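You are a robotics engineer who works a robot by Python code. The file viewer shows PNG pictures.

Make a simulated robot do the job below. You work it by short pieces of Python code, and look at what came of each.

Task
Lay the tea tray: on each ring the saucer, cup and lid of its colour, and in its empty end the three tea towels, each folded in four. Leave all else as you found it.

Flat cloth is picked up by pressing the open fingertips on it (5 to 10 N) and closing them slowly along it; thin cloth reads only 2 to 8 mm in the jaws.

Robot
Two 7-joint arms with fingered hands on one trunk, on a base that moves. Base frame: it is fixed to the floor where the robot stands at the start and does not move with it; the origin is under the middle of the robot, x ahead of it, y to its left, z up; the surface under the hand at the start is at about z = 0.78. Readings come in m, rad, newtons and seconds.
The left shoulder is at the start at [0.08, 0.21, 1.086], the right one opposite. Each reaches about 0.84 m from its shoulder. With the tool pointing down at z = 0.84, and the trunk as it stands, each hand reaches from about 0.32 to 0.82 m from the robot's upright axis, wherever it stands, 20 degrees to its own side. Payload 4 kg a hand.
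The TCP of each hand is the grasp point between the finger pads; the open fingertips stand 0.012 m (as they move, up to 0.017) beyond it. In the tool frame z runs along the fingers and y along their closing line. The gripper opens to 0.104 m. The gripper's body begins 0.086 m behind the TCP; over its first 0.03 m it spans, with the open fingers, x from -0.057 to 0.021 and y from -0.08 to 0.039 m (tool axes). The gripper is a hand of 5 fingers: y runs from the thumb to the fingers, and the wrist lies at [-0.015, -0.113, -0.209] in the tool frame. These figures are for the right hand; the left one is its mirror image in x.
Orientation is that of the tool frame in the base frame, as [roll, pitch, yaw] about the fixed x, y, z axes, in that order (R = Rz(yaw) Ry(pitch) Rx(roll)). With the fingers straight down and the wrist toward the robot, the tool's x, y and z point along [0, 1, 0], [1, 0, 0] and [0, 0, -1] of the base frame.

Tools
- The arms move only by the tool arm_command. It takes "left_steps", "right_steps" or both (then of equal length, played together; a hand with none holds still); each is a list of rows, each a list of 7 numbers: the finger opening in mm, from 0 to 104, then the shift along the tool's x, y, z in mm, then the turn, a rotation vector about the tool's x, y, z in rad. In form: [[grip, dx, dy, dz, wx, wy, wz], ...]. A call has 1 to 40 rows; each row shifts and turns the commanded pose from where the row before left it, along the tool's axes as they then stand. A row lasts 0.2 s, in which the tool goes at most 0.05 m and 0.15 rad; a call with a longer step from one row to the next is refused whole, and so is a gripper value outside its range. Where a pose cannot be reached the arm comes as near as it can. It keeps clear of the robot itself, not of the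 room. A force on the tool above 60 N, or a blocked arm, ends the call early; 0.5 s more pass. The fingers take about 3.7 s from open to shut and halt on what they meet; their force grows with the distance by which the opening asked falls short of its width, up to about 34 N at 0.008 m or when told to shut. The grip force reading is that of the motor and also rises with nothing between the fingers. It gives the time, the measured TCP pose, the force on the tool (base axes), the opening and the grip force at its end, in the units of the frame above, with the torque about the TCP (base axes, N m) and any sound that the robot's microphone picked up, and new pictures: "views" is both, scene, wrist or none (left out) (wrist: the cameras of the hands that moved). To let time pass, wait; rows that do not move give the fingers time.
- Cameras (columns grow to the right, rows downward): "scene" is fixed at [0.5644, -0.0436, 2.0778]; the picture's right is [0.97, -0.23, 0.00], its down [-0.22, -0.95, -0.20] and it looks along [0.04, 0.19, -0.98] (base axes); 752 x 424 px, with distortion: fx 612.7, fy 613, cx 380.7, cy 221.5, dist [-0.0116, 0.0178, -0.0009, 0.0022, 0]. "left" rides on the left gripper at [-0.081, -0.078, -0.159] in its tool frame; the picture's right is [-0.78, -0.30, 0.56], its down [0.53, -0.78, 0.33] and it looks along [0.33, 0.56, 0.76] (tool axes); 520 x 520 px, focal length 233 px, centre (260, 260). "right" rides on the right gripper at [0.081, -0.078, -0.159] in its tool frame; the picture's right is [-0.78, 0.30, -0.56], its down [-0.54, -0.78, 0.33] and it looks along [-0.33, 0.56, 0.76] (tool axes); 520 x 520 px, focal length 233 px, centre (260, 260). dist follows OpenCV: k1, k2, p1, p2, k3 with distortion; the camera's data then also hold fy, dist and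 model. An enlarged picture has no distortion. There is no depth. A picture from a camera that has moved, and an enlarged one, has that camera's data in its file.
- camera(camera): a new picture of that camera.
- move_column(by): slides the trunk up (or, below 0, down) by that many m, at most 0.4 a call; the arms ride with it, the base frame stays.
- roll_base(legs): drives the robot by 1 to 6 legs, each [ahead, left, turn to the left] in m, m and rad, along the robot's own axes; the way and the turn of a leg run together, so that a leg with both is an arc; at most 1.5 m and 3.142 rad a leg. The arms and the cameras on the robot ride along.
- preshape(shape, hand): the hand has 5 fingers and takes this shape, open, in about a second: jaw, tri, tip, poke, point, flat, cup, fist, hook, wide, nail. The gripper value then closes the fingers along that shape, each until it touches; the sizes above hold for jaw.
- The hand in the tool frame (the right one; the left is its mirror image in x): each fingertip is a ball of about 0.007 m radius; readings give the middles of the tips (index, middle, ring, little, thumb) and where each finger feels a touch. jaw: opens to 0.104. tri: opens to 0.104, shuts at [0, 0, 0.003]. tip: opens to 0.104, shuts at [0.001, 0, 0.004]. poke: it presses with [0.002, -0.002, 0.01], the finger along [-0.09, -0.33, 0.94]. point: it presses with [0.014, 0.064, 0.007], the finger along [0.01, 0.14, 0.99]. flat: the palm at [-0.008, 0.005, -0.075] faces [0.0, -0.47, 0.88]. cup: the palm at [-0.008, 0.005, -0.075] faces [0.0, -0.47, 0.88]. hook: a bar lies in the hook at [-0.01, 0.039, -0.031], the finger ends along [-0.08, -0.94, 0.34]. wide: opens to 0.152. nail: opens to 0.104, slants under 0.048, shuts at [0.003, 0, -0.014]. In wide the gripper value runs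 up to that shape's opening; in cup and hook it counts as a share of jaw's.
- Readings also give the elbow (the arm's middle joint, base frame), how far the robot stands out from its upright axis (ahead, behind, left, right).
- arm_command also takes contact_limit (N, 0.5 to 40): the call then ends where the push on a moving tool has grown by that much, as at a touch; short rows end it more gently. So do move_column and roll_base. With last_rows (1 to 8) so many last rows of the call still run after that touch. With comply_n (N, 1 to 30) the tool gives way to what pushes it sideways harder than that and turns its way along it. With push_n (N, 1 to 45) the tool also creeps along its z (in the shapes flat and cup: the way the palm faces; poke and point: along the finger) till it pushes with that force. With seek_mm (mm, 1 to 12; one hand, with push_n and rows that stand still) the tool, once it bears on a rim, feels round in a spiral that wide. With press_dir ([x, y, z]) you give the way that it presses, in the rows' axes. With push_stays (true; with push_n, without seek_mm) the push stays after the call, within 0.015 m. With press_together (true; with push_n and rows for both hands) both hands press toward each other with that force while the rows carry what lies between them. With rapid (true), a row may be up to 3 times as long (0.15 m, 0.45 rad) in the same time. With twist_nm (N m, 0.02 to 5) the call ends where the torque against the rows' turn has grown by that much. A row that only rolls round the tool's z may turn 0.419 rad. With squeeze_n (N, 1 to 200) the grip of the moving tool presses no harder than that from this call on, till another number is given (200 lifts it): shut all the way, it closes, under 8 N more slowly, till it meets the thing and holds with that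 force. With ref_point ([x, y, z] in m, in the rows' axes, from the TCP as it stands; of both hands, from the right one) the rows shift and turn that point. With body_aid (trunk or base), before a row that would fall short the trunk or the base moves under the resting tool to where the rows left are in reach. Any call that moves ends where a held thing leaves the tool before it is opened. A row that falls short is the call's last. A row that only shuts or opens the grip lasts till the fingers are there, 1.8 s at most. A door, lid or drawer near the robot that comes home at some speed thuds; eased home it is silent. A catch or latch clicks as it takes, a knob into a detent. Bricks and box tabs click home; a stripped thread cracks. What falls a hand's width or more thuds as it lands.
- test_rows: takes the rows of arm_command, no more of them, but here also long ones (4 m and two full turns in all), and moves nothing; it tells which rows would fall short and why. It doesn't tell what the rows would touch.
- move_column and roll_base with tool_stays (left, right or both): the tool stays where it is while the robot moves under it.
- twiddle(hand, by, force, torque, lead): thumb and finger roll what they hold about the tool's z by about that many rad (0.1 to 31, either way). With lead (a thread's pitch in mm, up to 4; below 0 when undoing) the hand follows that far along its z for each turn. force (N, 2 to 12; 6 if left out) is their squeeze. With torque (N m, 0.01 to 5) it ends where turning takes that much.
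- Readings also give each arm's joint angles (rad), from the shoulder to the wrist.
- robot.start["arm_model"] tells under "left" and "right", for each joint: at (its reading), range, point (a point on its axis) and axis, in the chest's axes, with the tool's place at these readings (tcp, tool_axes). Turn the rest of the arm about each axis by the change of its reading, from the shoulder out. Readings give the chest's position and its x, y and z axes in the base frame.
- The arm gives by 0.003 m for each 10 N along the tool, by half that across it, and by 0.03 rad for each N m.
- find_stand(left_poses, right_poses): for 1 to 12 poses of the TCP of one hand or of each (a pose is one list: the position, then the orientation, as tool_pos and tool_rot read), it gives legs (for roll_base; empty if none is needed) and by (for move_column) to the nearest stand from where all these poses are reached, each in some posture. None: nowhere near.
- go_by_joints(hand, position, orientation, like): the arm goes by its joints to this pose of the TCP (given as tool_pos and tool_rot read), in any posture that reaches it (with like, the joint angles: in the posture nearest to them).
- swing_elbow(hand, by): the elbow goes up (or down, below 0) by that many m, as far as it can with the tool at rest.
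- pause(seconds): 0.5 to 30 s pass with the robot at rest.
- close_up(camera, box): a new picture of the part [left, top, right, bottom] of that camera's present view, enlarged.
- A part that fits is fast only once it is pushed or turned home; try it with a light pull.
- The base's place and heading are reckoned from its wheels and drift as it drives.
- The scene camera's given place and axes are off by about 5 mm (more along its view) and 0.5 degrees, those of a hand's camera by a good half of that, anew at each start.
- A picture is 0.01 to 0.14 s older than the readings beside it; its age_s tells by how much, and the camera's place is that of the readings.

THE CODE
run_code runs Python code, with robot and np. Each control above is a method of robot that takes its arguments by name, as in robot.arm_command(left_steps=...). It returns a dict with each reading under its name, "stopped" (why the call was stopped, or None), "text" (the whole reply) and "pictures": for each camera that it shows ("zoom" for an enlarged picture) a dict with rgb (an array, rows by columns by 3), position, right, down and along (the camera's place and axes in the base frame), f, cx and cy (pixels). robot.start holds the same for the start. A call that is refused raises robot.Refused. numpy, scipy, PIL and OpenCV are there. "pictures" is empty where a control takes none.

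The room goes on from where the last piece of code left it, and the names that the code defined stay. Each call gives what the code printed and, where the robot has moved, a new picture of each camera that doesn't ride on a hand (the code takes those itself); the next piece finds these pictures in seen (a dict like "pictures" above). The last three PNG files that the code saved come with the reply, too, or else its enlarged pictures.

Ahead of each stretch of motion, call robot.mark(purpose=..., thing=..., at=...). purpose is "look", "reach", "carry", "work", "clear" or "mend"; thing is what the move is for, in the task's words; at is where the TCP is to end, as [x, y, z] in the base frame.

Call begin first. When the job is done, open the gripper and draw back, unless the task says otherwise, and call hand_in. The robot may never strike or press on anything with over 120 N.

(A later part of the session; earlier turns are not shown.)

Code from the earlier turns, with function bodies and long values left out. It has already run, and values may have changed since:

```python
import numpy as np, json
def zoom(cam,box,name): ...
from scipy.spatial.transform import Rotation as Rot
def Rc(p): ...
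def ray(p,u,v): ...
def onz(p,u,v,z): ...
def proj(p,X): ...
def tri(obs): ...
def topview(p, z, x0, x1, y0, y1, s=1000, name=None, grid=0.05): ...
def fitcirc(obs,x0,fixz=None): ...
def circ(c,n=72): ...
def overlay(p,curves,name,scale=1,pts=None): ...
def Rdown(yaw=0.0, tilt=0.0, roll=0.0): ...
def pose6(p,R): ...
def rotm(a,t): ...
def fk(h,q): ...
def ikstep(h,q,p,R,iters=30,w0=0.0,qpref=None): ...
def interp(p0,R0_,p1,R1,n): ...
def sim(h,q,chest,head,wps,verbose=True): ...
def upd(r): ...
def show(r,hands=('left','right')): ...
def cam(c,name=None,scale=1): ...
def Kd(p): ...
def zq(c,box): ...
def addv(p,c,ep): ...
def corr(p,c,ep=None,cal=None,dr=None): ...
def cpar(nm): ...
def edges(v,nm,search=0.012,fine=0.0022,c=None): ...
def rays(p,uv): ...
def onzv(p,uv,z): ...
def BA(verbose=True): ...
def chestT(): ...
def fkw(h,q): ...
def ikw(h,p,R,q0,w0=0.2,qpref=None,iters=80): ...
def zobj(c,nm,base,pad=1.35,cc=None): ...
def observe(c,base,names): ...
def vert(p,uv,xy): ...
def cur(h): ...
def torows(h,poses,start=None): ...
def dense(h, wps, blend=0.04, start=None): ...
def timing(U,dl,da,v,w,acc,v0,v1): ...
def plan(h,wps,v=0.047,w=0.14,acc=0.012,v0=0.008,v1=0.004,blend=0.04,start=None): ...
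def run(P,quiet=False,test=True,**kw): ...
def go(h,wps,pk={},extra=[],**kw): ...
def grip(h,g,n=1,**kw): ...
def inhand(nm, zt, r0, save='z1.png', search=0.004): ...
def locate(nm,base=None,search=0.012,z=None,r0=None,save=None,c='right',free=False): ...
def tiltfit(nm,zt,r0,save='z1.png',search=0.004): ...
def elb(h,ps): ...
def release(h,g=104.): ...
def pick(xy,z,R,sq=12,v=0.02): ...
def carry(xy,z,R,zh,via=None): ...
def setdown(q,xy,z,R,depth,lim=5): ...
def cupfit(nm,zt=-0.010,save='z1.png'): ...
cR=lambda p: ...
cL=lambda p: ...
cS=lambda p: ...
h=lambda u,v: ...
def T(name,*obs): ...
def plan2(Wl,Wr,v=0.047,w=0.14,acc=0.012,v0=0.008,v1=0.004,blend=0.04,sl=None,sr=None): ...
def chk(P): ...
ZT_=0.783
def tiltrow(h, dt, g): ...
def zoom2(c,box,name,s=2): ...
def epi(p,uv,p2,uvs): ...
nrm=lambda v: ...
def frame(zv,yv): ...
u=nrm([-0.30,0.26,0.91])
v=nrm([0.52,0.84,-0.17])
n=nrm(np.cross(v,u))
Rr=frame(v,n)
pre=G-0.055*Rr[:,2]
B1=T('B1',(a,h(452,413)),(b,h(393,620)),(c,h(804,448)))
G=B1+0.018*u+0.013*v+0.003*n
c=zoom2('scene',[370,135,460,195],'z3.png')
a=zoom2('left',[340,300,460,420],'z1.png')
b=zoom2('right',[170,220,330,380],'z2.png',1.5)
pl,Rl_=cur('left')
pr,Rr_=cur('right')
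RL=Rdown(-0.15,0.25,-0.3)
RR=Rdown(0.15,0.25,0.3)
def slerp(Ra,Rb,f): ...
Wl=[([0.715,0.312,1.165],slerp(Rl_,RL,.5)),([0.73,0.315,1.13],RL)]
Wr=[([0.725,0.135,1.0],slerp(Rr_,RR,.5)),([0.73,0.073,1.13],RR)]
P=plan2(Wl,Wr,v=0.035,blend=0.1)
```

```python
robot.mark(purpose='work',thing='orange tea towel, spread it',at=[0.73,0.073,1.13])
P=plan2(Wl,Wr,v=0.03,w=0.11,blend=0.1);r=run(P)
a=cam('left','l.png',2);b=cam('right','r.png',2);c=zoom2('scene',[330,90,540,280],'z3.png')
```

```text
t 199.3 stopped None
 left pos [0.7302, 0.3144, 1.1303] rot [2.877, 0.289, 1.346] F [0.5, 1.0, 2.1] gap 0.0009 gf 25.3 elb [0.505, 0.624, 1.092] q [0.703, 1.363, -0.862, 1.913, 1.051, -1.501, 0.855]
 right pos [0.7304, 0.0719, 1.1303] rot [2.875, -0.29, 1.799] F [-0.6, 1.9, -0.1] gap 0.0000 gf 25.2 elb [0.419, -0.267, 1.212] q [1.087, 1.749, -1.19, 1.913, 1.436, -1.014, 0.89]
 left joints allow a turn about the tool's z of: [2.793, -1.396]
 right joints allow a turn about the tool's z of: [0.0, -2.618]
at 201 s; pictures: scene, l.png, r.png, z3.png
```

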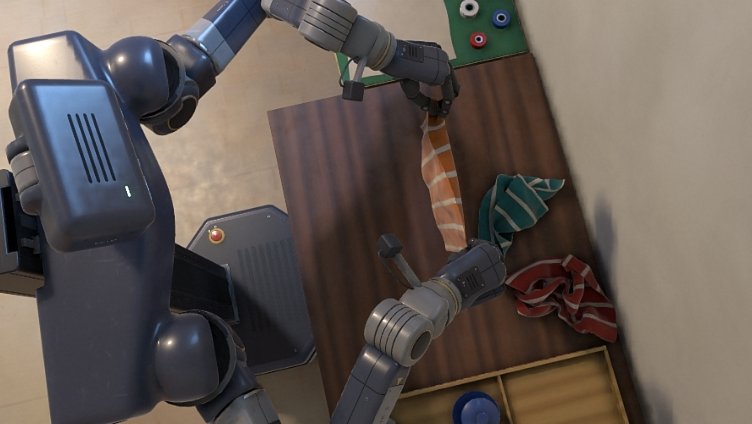

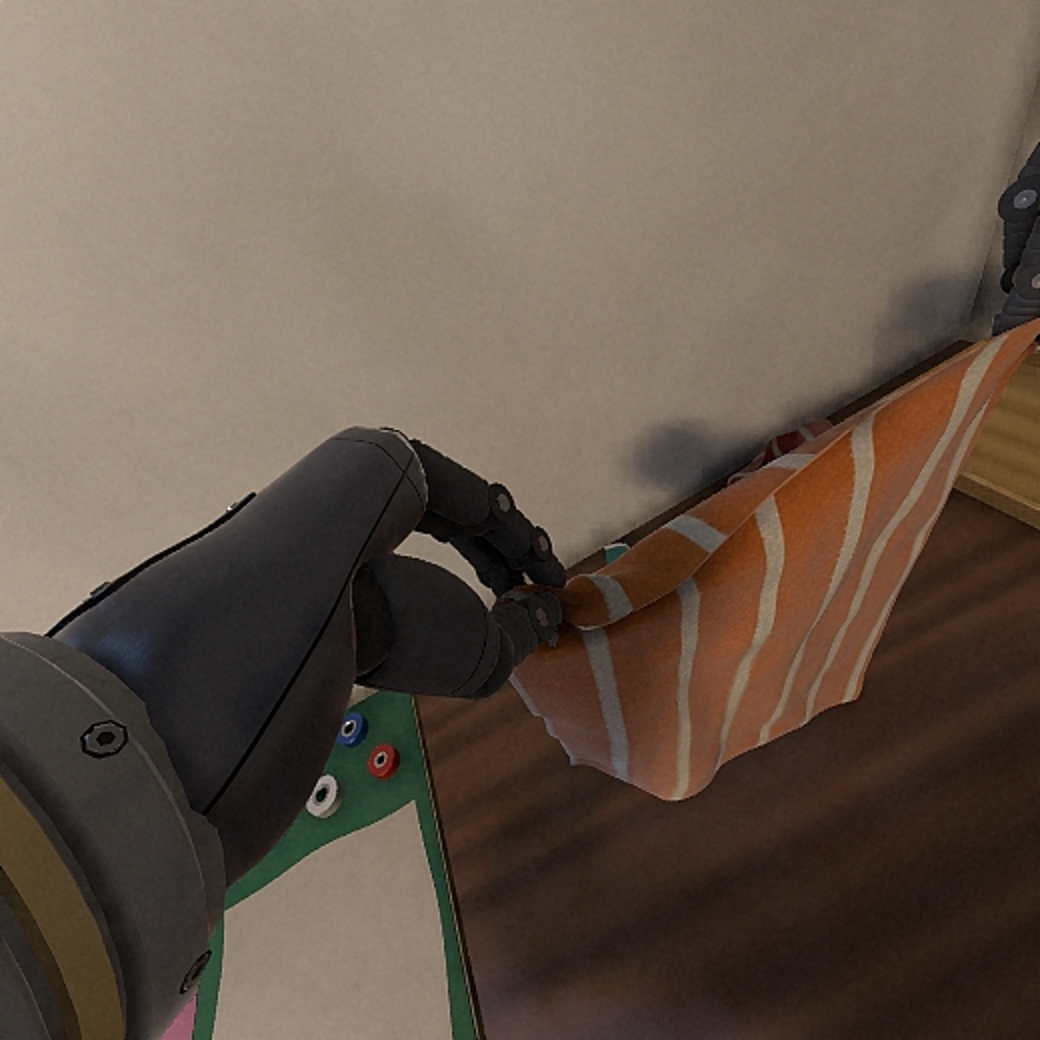

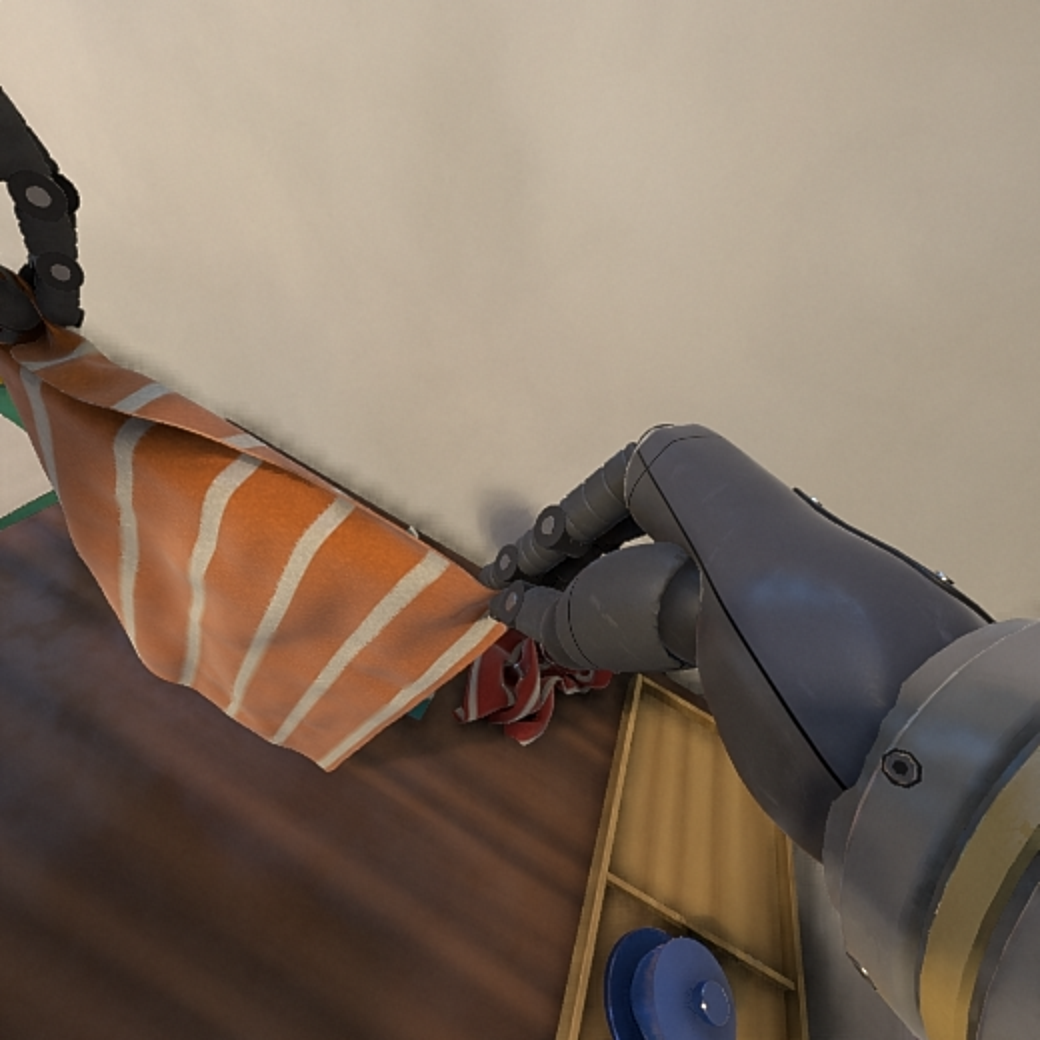

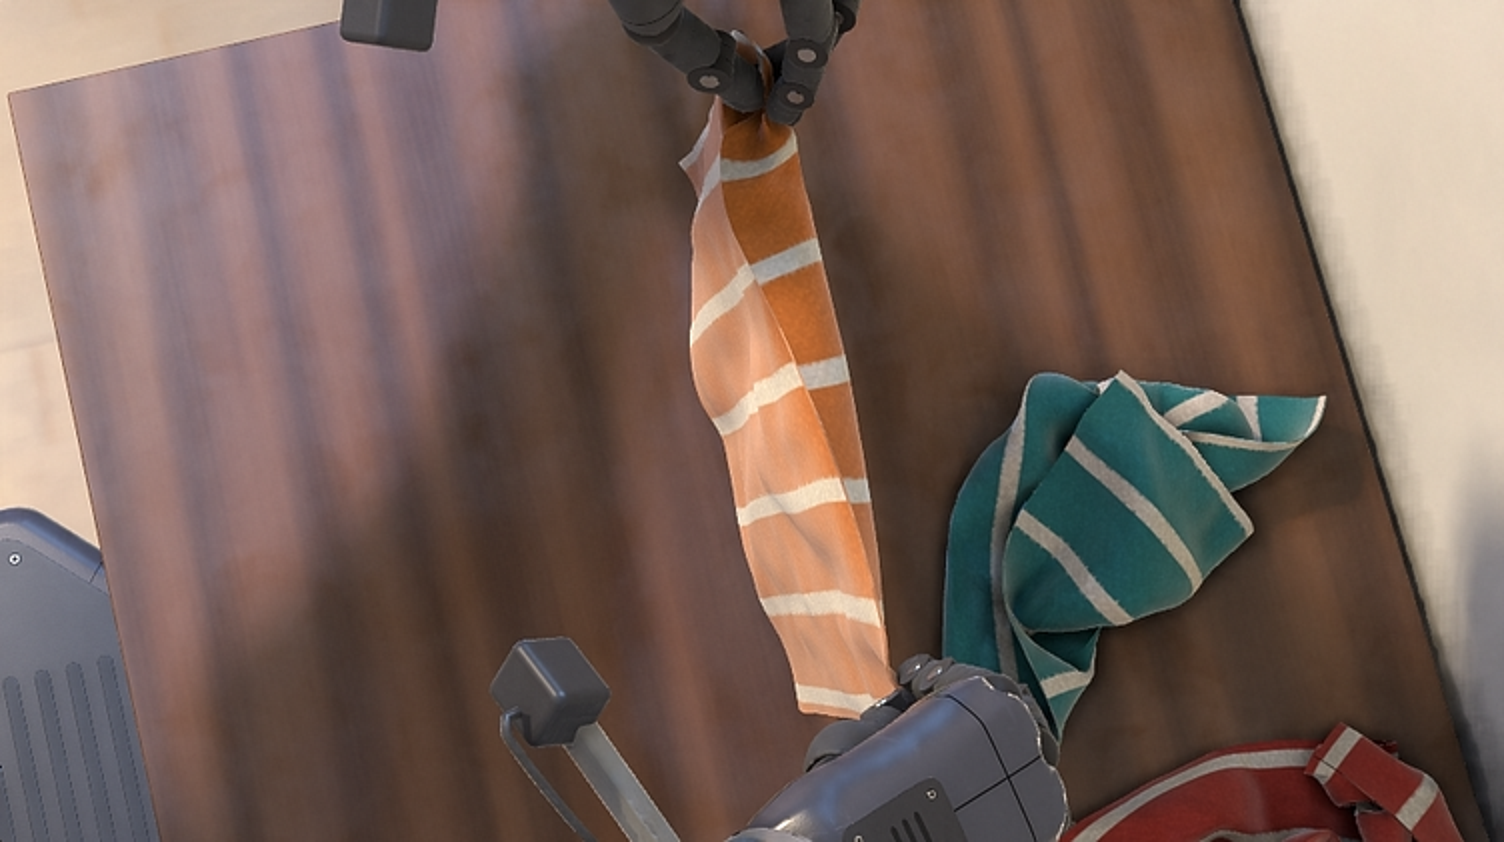

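```python
a=cL(cam('left'));b=cR(cam('right'))
A2=T('A2',(a,h(571,765)),(c,h(679,163)))
B2=T('B2',(b,h(329,772)),(a,h(858,698)),(c,h(800,710)))
print(np.linalg.norm(A2-B2))
za=zoom2('left',[225,265,335,375],'z1.png');zb=zoom2('right',[0,130,110,240],'z2.png');zc=zoom2('right',[205,250,305,350],'z3.png')
```

```text
A2 [0.7173 0.3372 1.0034] [0.0068, 0.0068]
B2 [0.7288 0.1206 0.8062] [0.0004, 0.0026, 0.0029]
0.29313414828266976
at 203 s; pictures: z1.png, z2.png, z3.png
```

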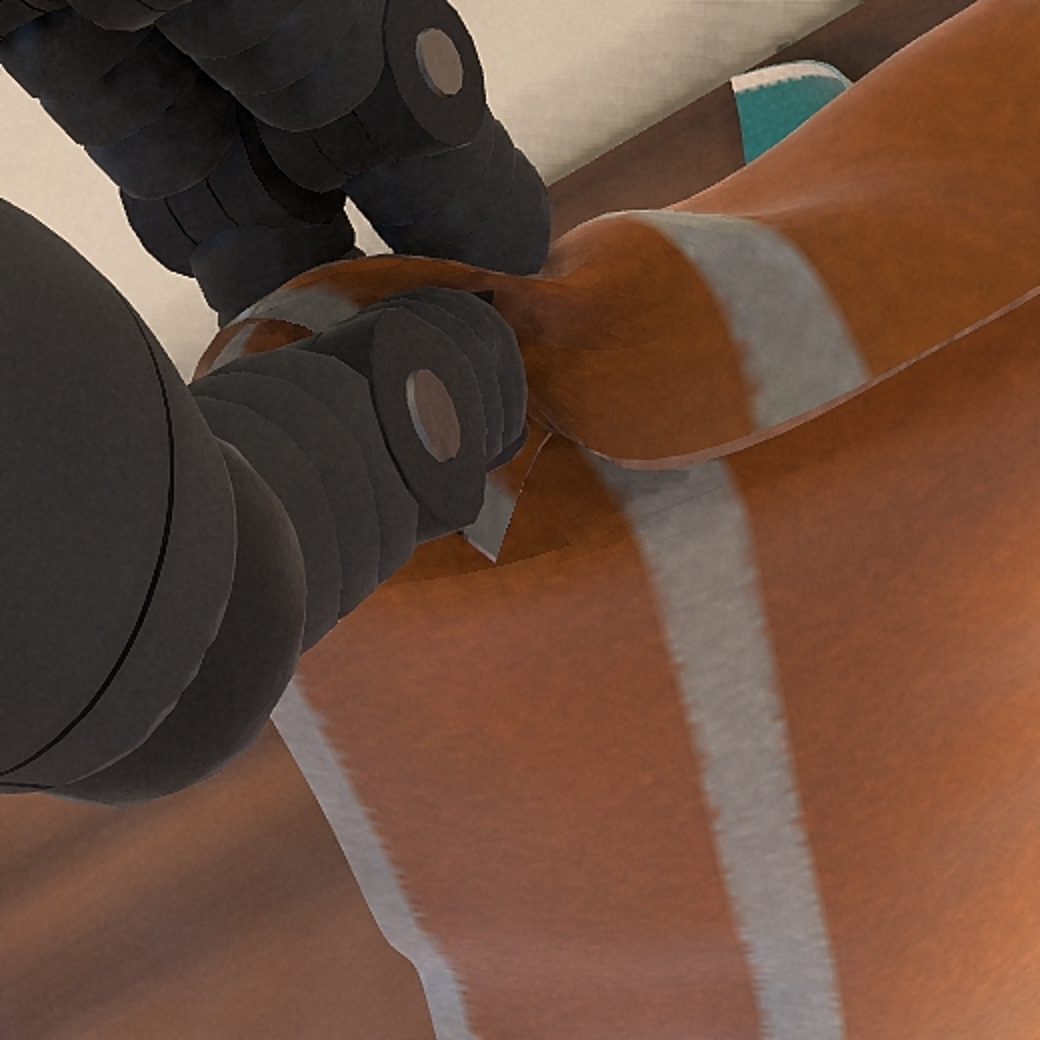

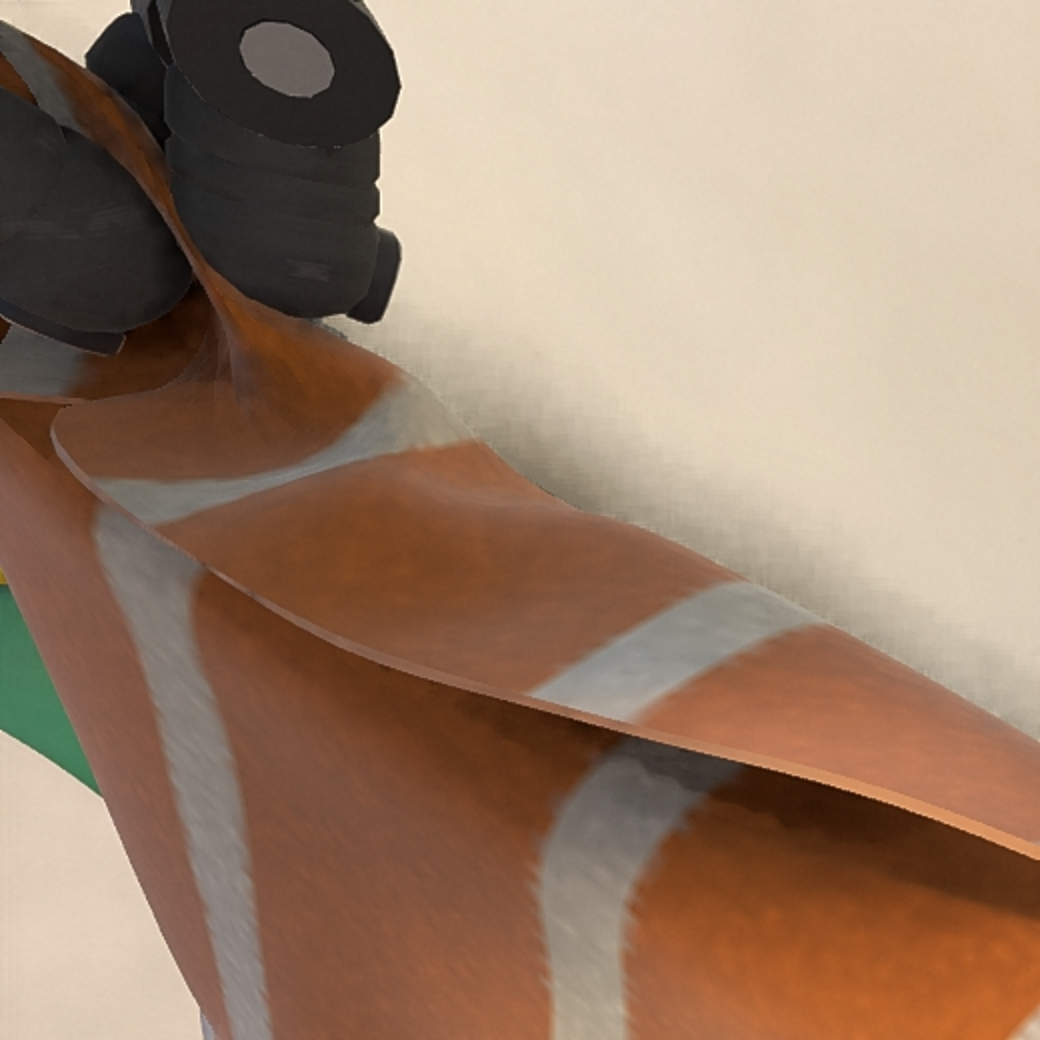

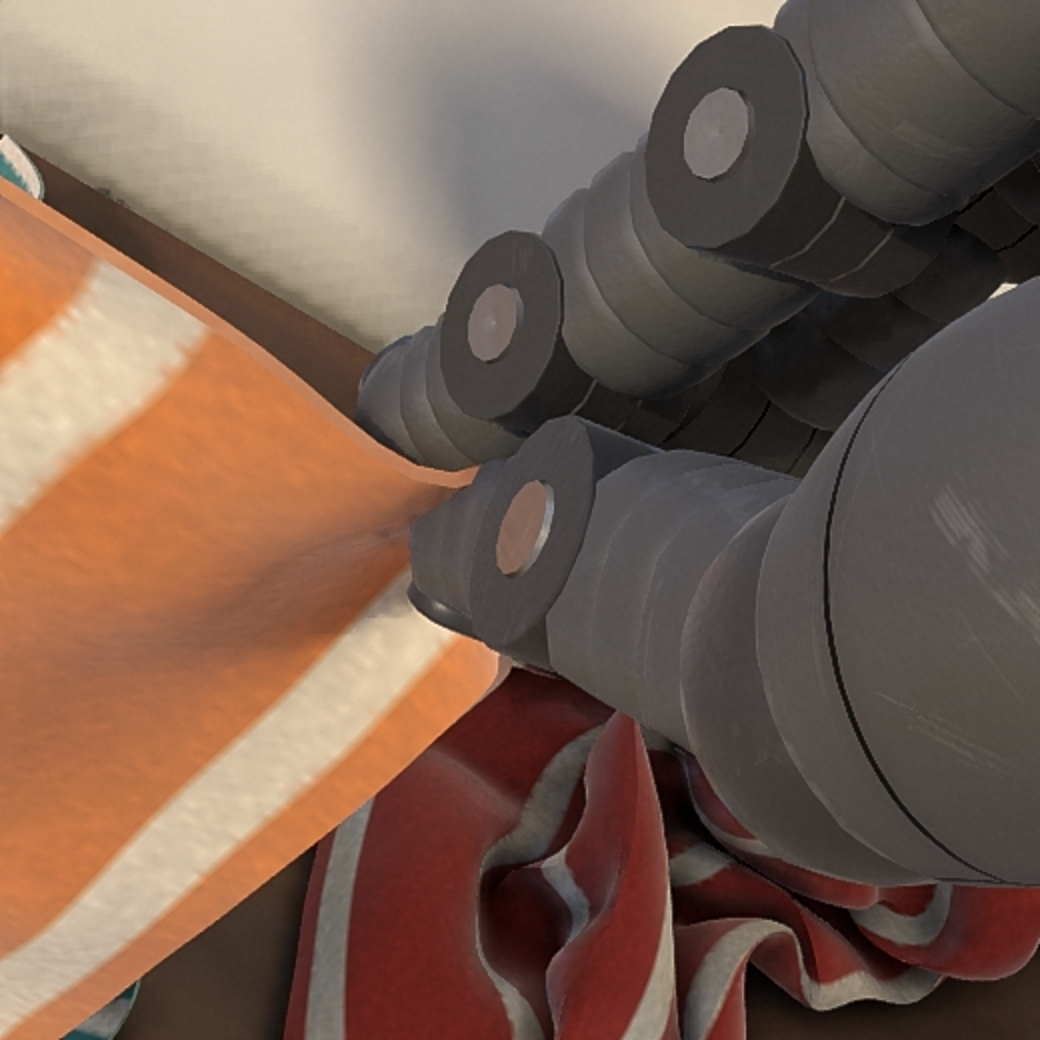

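```python
a=zoom2('left',[250,280,450,420],'z1.png');b=zoom2('right',[0,220,200,420],'z2.png');c=zoom2('scene',[400,100,480,260],'z3.png')
```

```text
at 203 s; pictures: z1.png, z2.png, z3.png
```

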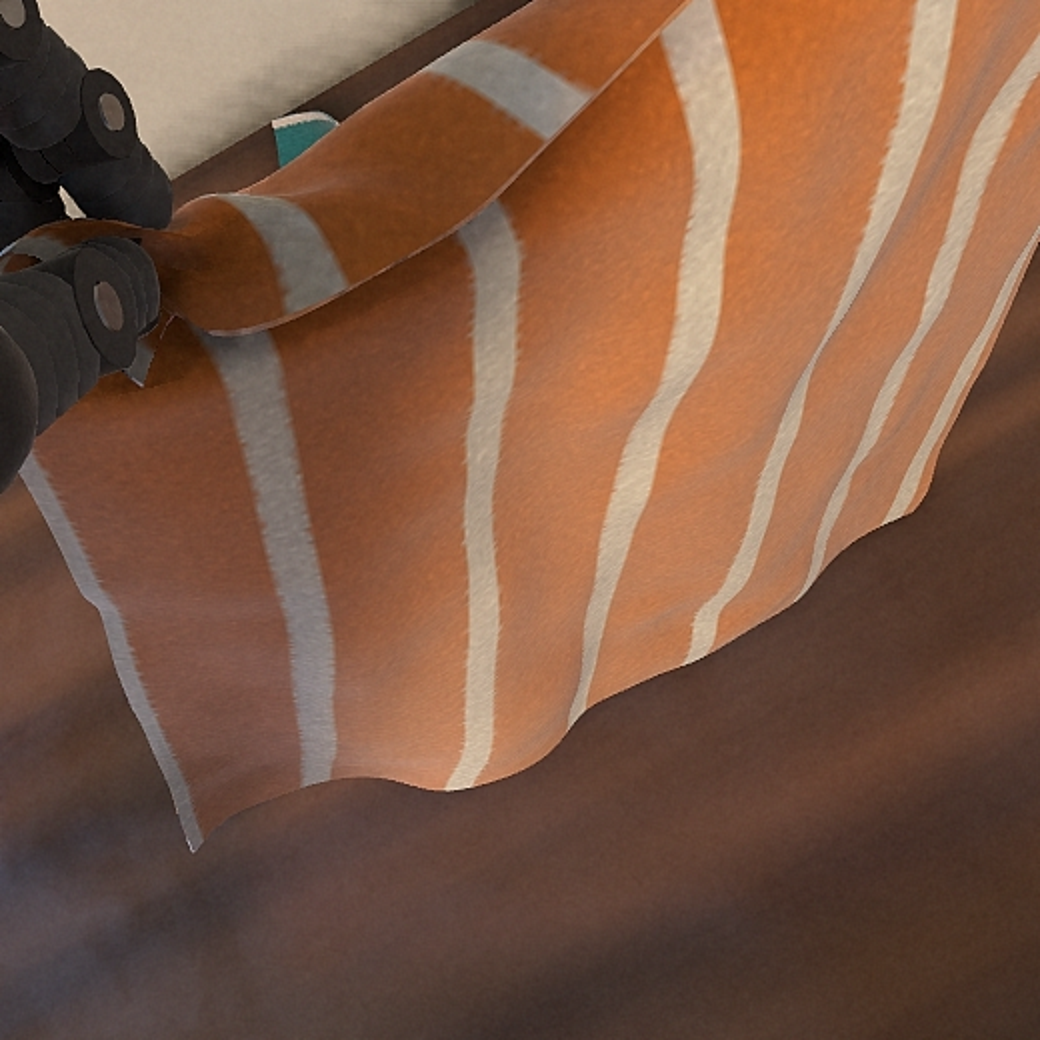

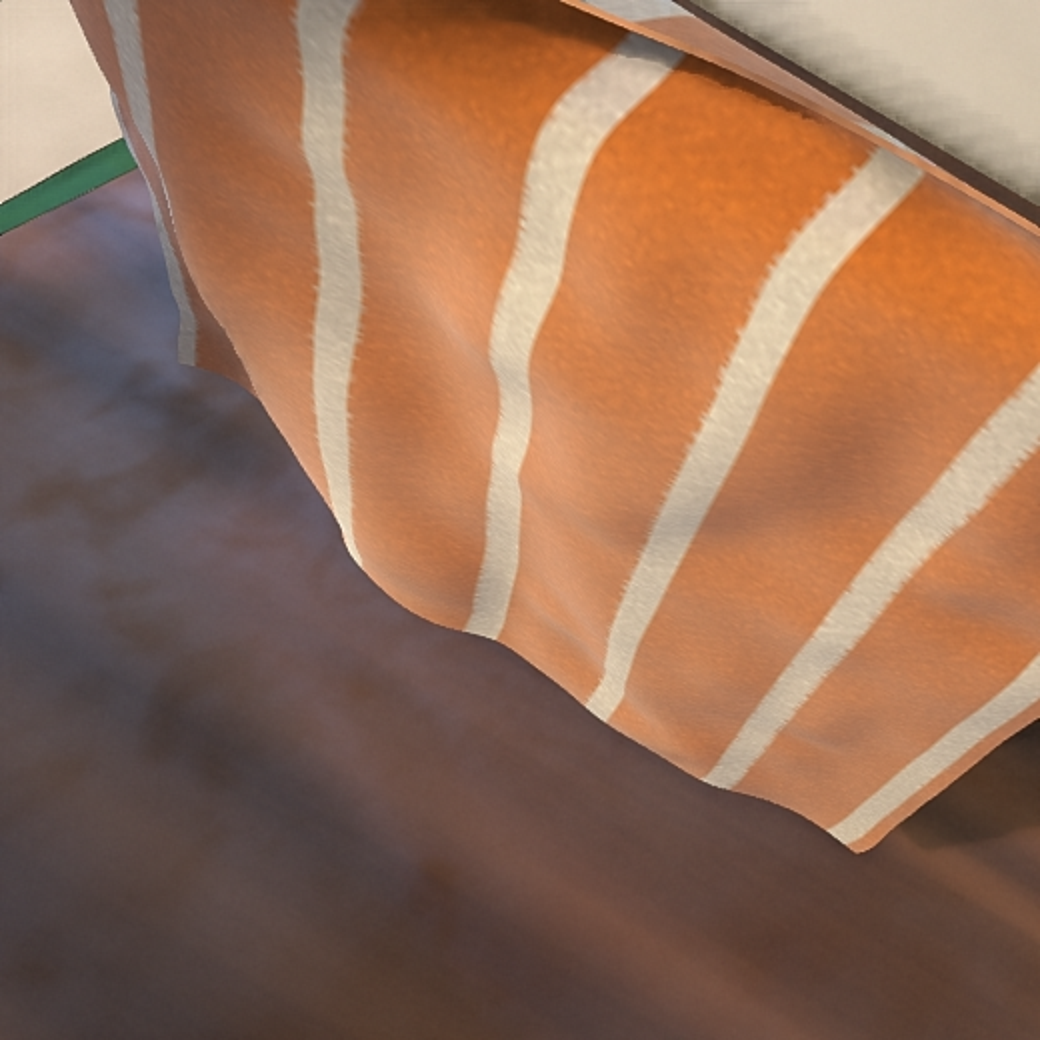

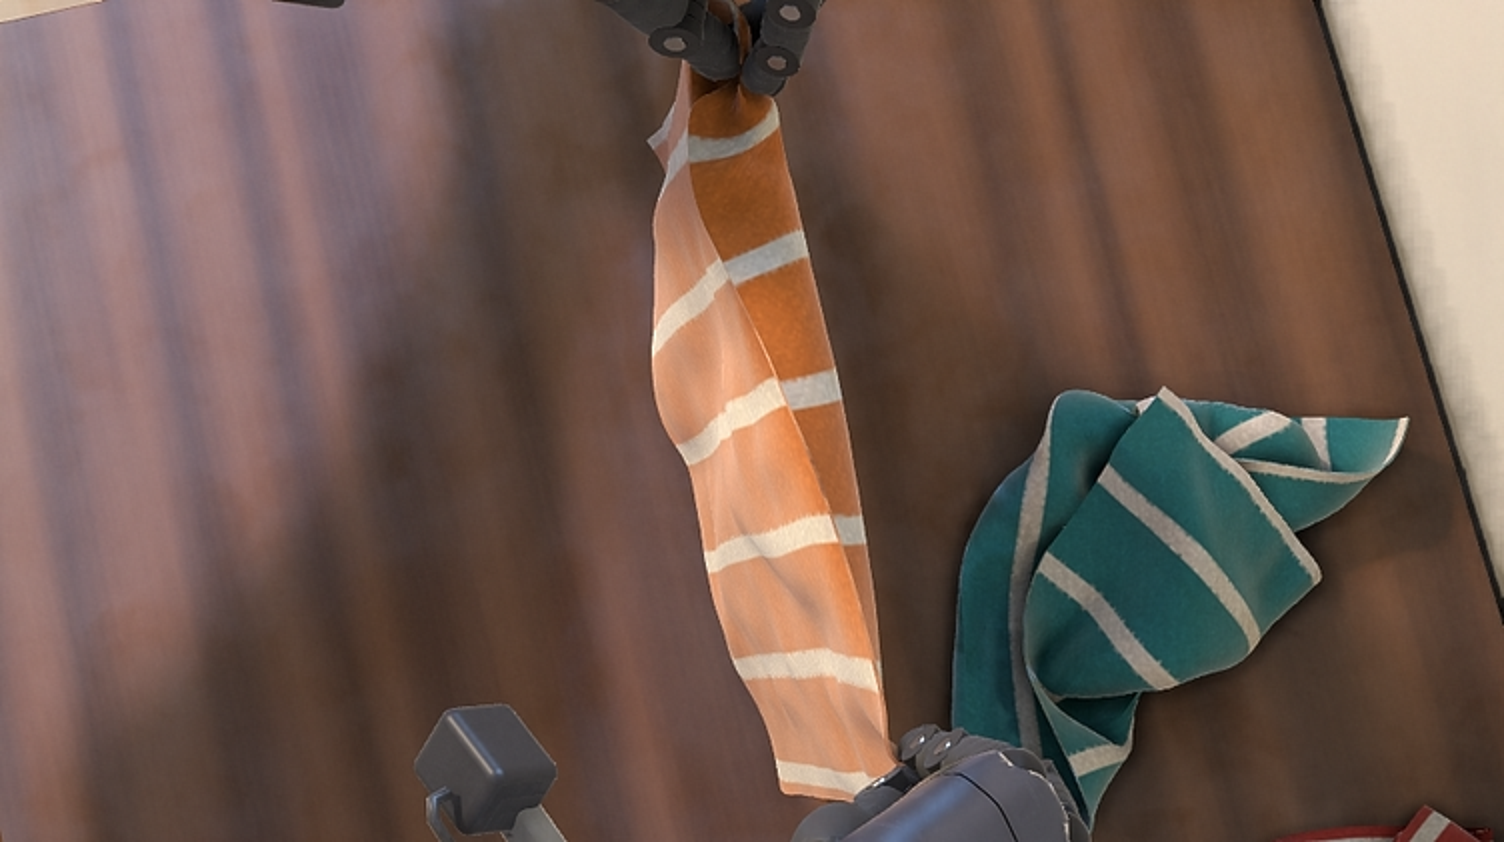

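```python
A2=T('A2',(a,h(193,853)),(b,h(179,364)),(c,h(646,141)))
B2=T('B2',(a,h(914,510)),(b,h(861,853)),(c,h(780,794)))
E=[T('s%d'%i,*o) for i,o in enumerate([((a,h(460,790)),(b,h(355,555)),(c,h(653,345))),((a,h(575,720)),(b,h(484,635)),(c,h(684,455))),((a,h(698,659)),(b,h(598,714)),(c,h(707,562))),((a,h(800,597)),(b,h(720,785)),(c,h(737,668)))])]
print(np.linalg.norm(A2-B2),[np.linalg.norm(E[i+1]-E[i]).round(4) for i in range(3)])
```

```text
A2 [0.7369 0.382  0.8578] [0.0007, 0.0006, 0.001]
B2 [0.7316 0.1213 0.8023] [0.0005, 0.0014, 0.001]
s0 [0.7204 0.3021 0.8428] [0.0013, 0.0011, 0.0005]
s1 [0.7236 0.2592 0.829 ] [0.0008, 0.0008, 0.0]
s2 [0.7222 0.2153 0.8242] [0.0011, 0.0008, 0.0003]
s3 [0.7258 0.1729 0.8098] [0.001, 0.0014, 0.0005]
0.2666434583018106 [np.float64(0.0451), np.float64(0.0442), np.float64(0.0449)]
at 203 s; pictures: none, as the robot has not moved
```

```python
yR,yL=0.11,0.357;dz=0.047
def RRt(t,ro=0.25,yw=0.1): return Rdown(yw,t,ro)
def RLt(t,ro=0.25,yw=0.1): return Rdown(-yw,t,-ro)
robot.mark(purpose='work',thing='orange tea towel, lay the lower half down',at=[0.585,yR,ZT_+0.155])
P=plan2([([0.778,yL,ZT_+0.345-dz],RLt(0.2))],[([0.778,yR,ZT_+0.345],RRt(0.2))],v=0.02,acc=0.004,v0=0.003,v1=0.003)
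sl=P['left'][-1][:2];sr=P['right'][-1][:2]
Q=plan2([([0.745,yL,ZT_+0.318-dz],RLt(0.15)),([0.585,yL,ZT_+0.155-dz],RLt(-0.25))],[([0.745,yR,ZT_+0.318],RRt(0.15)),([0.585,yR,ZT_+0.155],RRt(-0.25))],v=0.022,acc=0.004,v0=0.003,v1=0.004,sl=sl,sr=sr)
for k in P:P[k]=P[k]+Q[k]
chk(P);r=run(P)
a=cam('left','l.png',2);b=cam('right','r.png',2);c=zoom2('scene',[330,110,520,270],'z3.png')
```

```text
25 rows: every row is in reach
left elbow y 0.62..0.64 zmin 0.96 end [0.37 0.63 0.96] [ 1.15  0.83 -1.44  2.18  0.87 -1.61  0.8 ] err 0.000
right elbow y -0.27..-0.22 zmin 1.19 end [ 0.46 -0.25  1.19] [ 0.94  1.64 -1.64  2.2   1.27 -1.14  1.35] err 0.000
t 207.8 stopped None
 left pos [0.5847, 0.3566, 0.8921] rot [-2.888, 0.242, 1.53] F [2.3, -1.7, 1.4] gap 0.0006 gf 25.0 elb [0.365, 0.633, 0.965] q [1.148, 0.834, -1.445, 2.185, 0.86, -1.607, 0.81]
 right pos [0.5844, 0.1115, 0.9384] rot [-2.88, -0.245, 1.607] F [0.5, 5.8, -1.3] gap 0.0000 gf 25.2 elb [0.454, -0.252, 1.144] q [0.955, 1.492, -1.567, 2.203, 1.216, -1.269, 1.3]
 left joints allow a turn about the tool's z of: [3.84, -2.618]
 right joints allow a turn about the tool's z of: [2.269, -3.84]
at 208 s; pictures: scene, l.png, r.png, z3.png
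```

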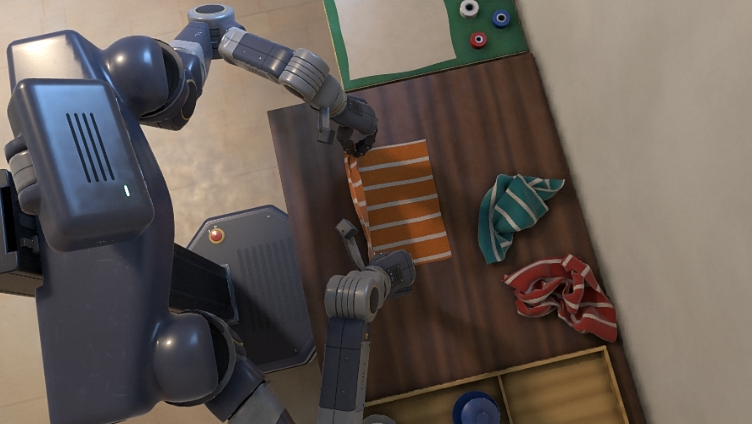

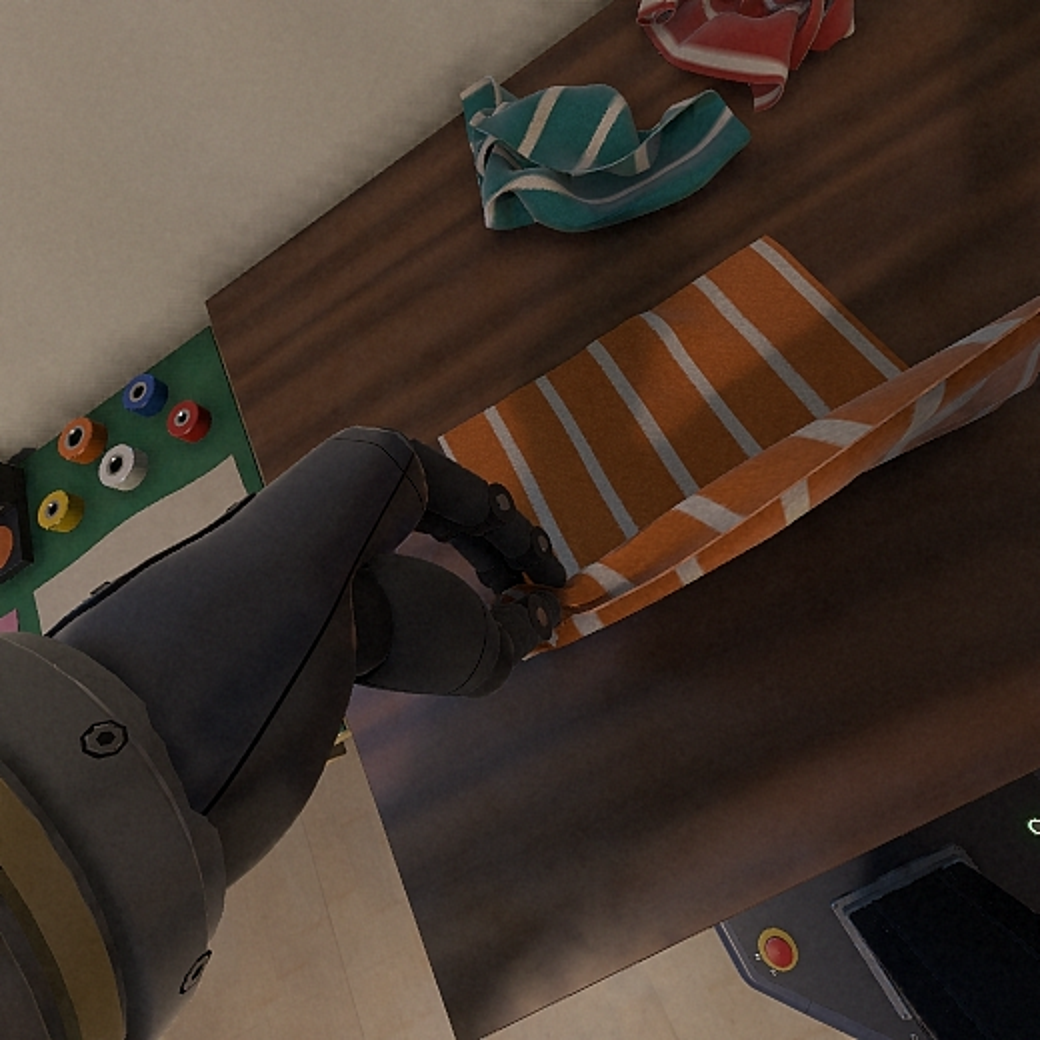

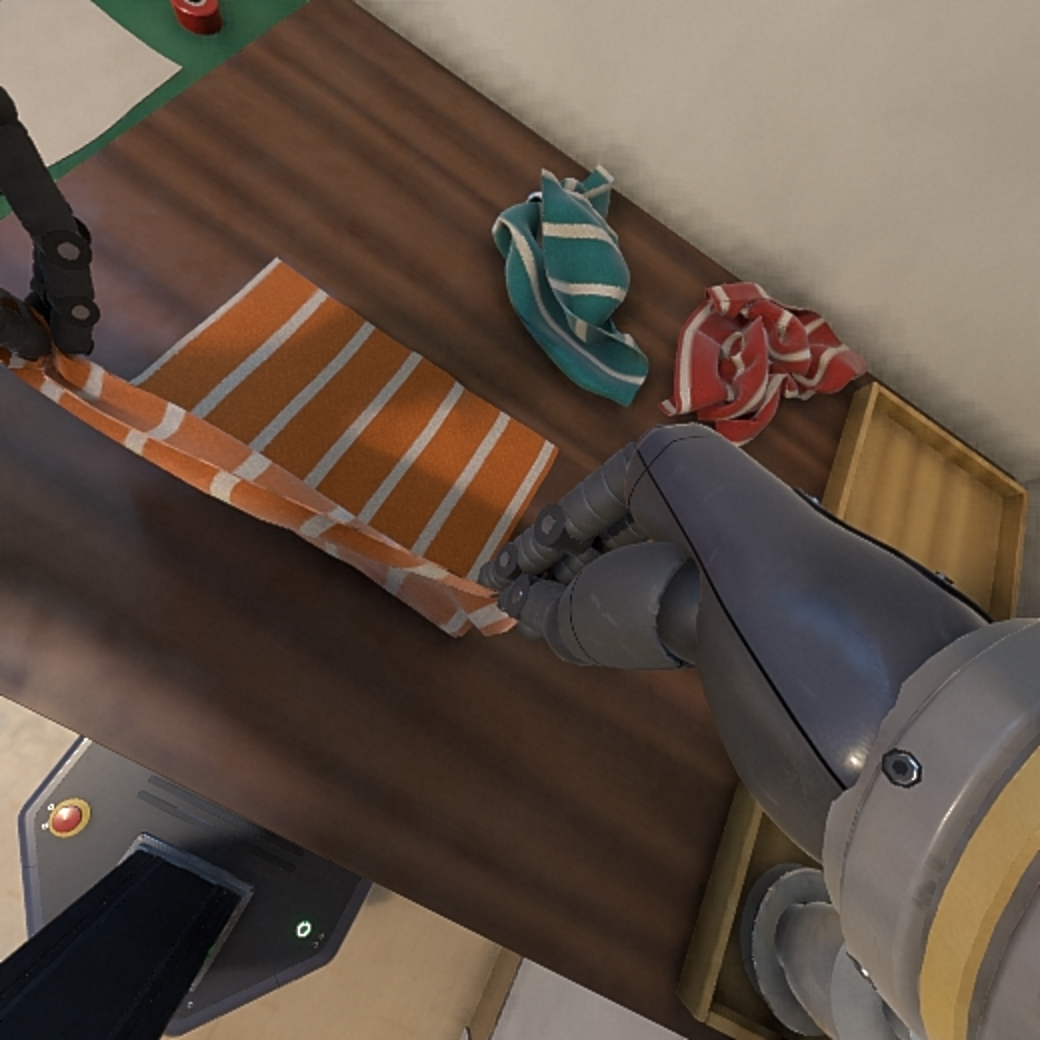

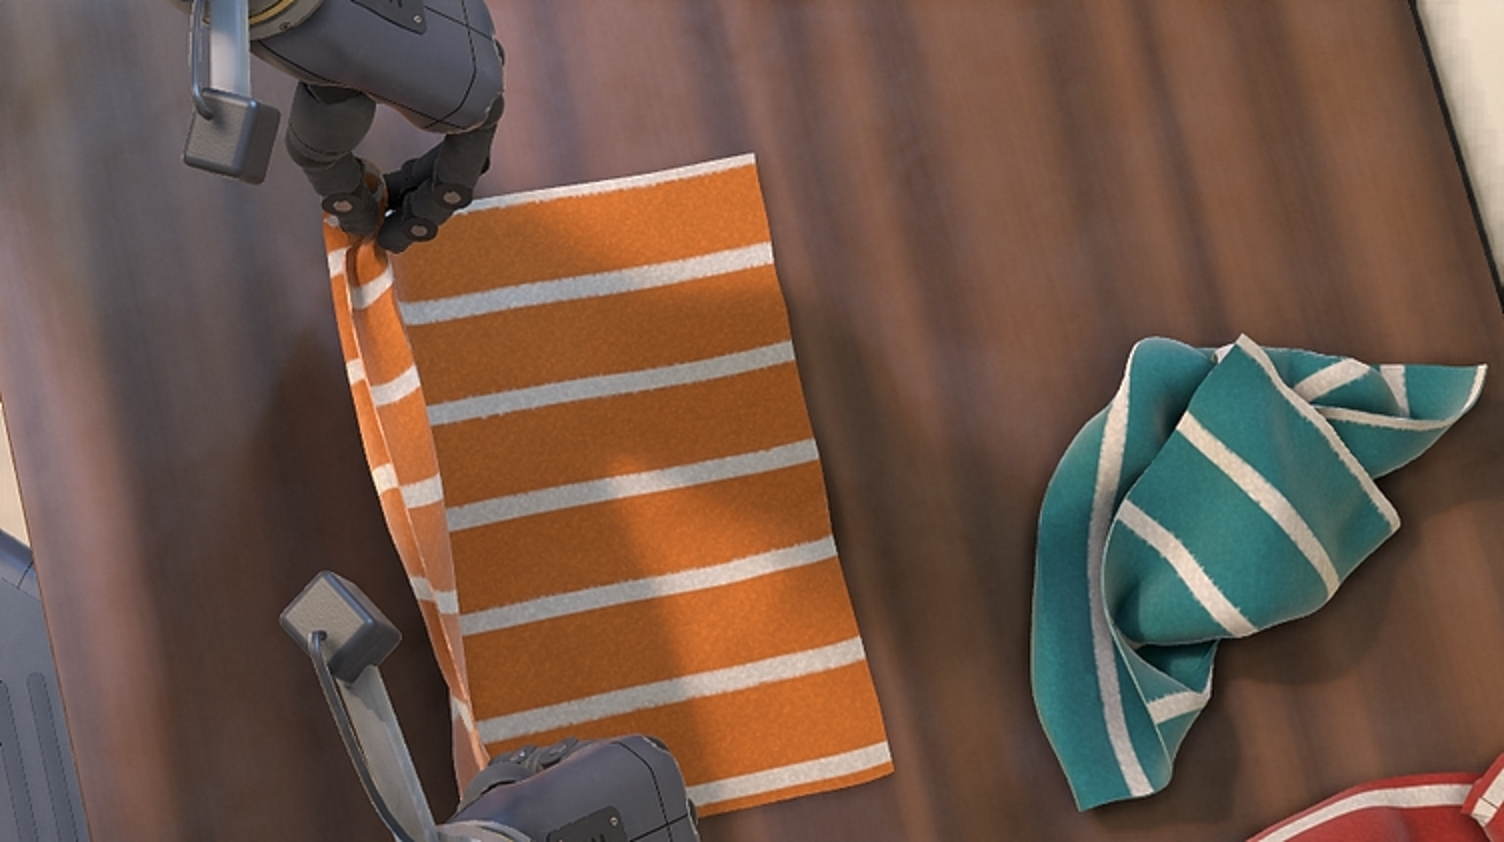

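```python
a=cL(a);b=cR(b)
A2=T('A2',(a,h(438,438)),(b,h(278,257)),(c,h(754,153)))
B2=T('B2',(a,h(765,235)),(b,h(559,449)),(c,h(893,773)))
print(np.linalg.norm(A2-B2))
za=zoom2('left',[225,265,335,375],'z1.png');zc=zoom2('right',[205,250,305,350],'z3.png')
```

```text
A2 [0.7528 0.3753 0.785 ] [0.0006, 0.0018, 0.0013]
B2 [0.7442 0.1075 0.785 ] [0.0013, 0.0008, 0.0011]
0.2679116093539408
at 208 s; pictures: z1.png, z3.png
```

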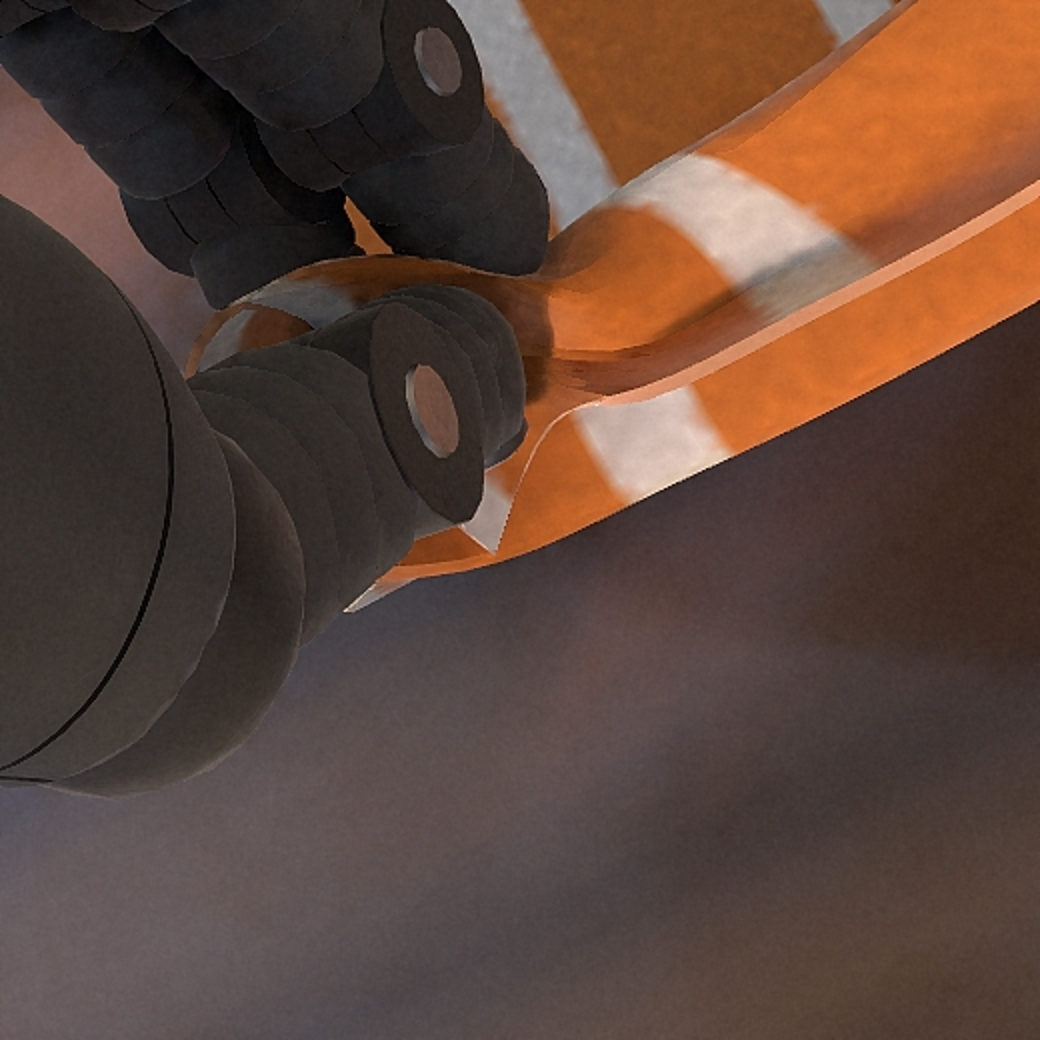

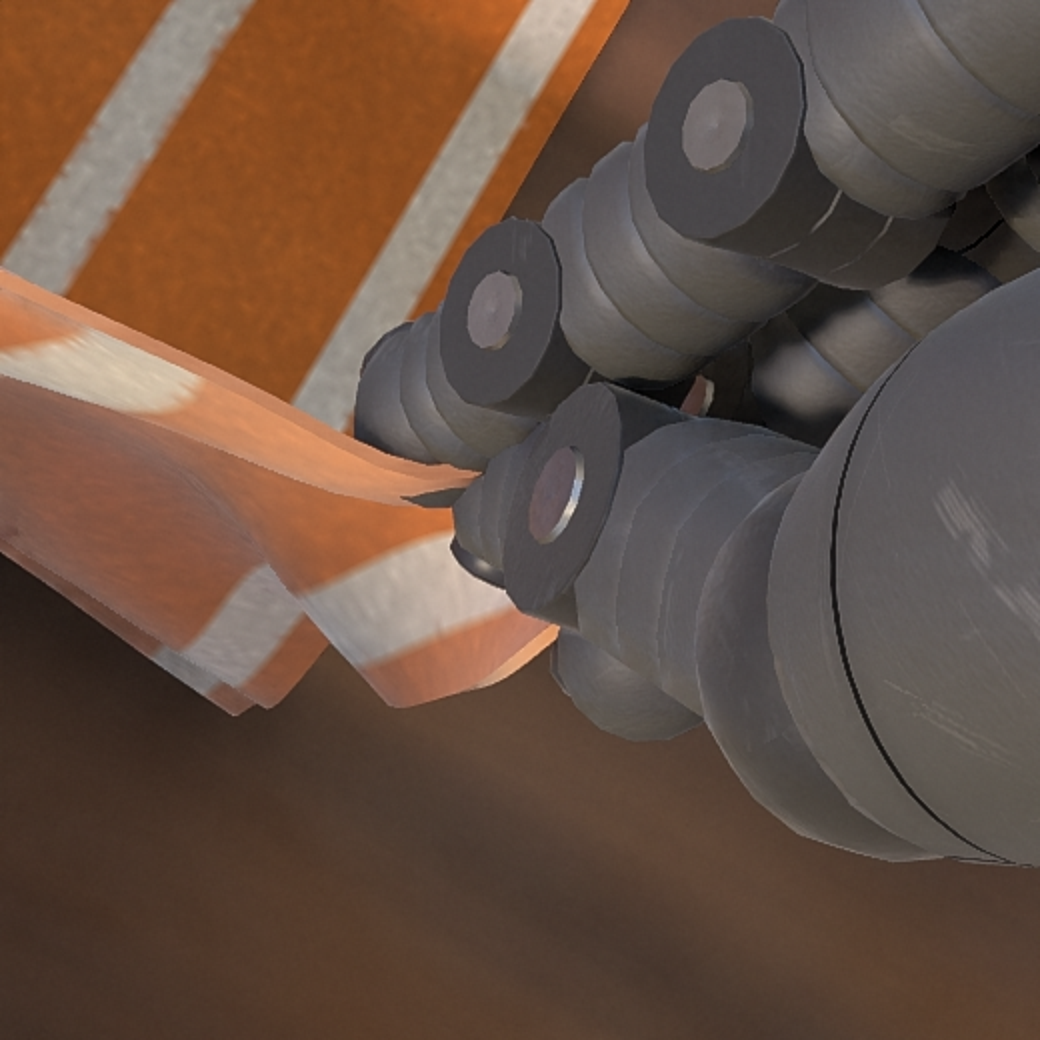

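```python
robot.mark(purpose='work',thing='orange tea towel, first fold',at=[0.736,0.1205,ZT_+0.026])
Wr=[([0.65,0.117,ZT_+0.135],RRt(-0.4,0.2)),([0.712,0.12,ZT_+0.075],RRt(-0.55,0.15)),([0.736,0.1205,ZT_+0.026],RRt(-0.6,0.12))]
Wl=[([0.63,0.357,ZT_+0.097],RLt(-0.4,0.2)),([0.68,0.358,ZT_+0.058],RLt(-0.55,0.15)),([0.701,0.358,ZT_+0.026],RLt(-0.6,0.12))]
P=plan2(Wl,Wr,v=0.022,acc=0.004,v0=0.003,v1=0.003);chk(P);r=run(P)
a=cam('left','l.png',2);b=cam('right','r.png',2);c=zoom2('scene',[330,110,520,270],'z3.png')
```

```text
14 rows: every row is in reach
left elbow y 0.58..0.63 zmin 0.97 end [0.49 0.58 1.01] [ 0.59  1.03 -1.31  1.31  1.04 -1.56  0.59] err 0.000
right elbow y -0.25..-0.13 zmin 1.10 end [ 0.56 -0.13  1.1 ] [ 0.4   1.33 -1.68  1.11  1.45 -1.28  0.7 ] err 0.000
t 211.4 stopped None
 left pos [0.7008, 0.359, 0.8077] rot [-2.536, 0.098, 1.542] F [2.0, -0.1, -0.3] gap 0.0003 gf 25.1 elb [0.493, 0.585, 1.008] q [0.602, 1.035, -1.325, 1.328, 1.047, -1.56, 0.604]
 right pos [0.7352, 0.1194, 0.8085] rot [-2.538, -0.101, 1.601] F [-1.6, 2.8, -1.5] gap 0.0000 gf 24.9 elb [0.555, -0.134, 1.097] q [0.424, 1.335, -1.674, 1.138, 1.445, -1.281, 0.707]
 left joints allow a turn about the tool's z of: [1.745, -1.745]
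 right joints allow a turn about the tool's z of: [1.396, -1.396]
at 211 s; pictures: scene, l.png, r.png, z3.png
```

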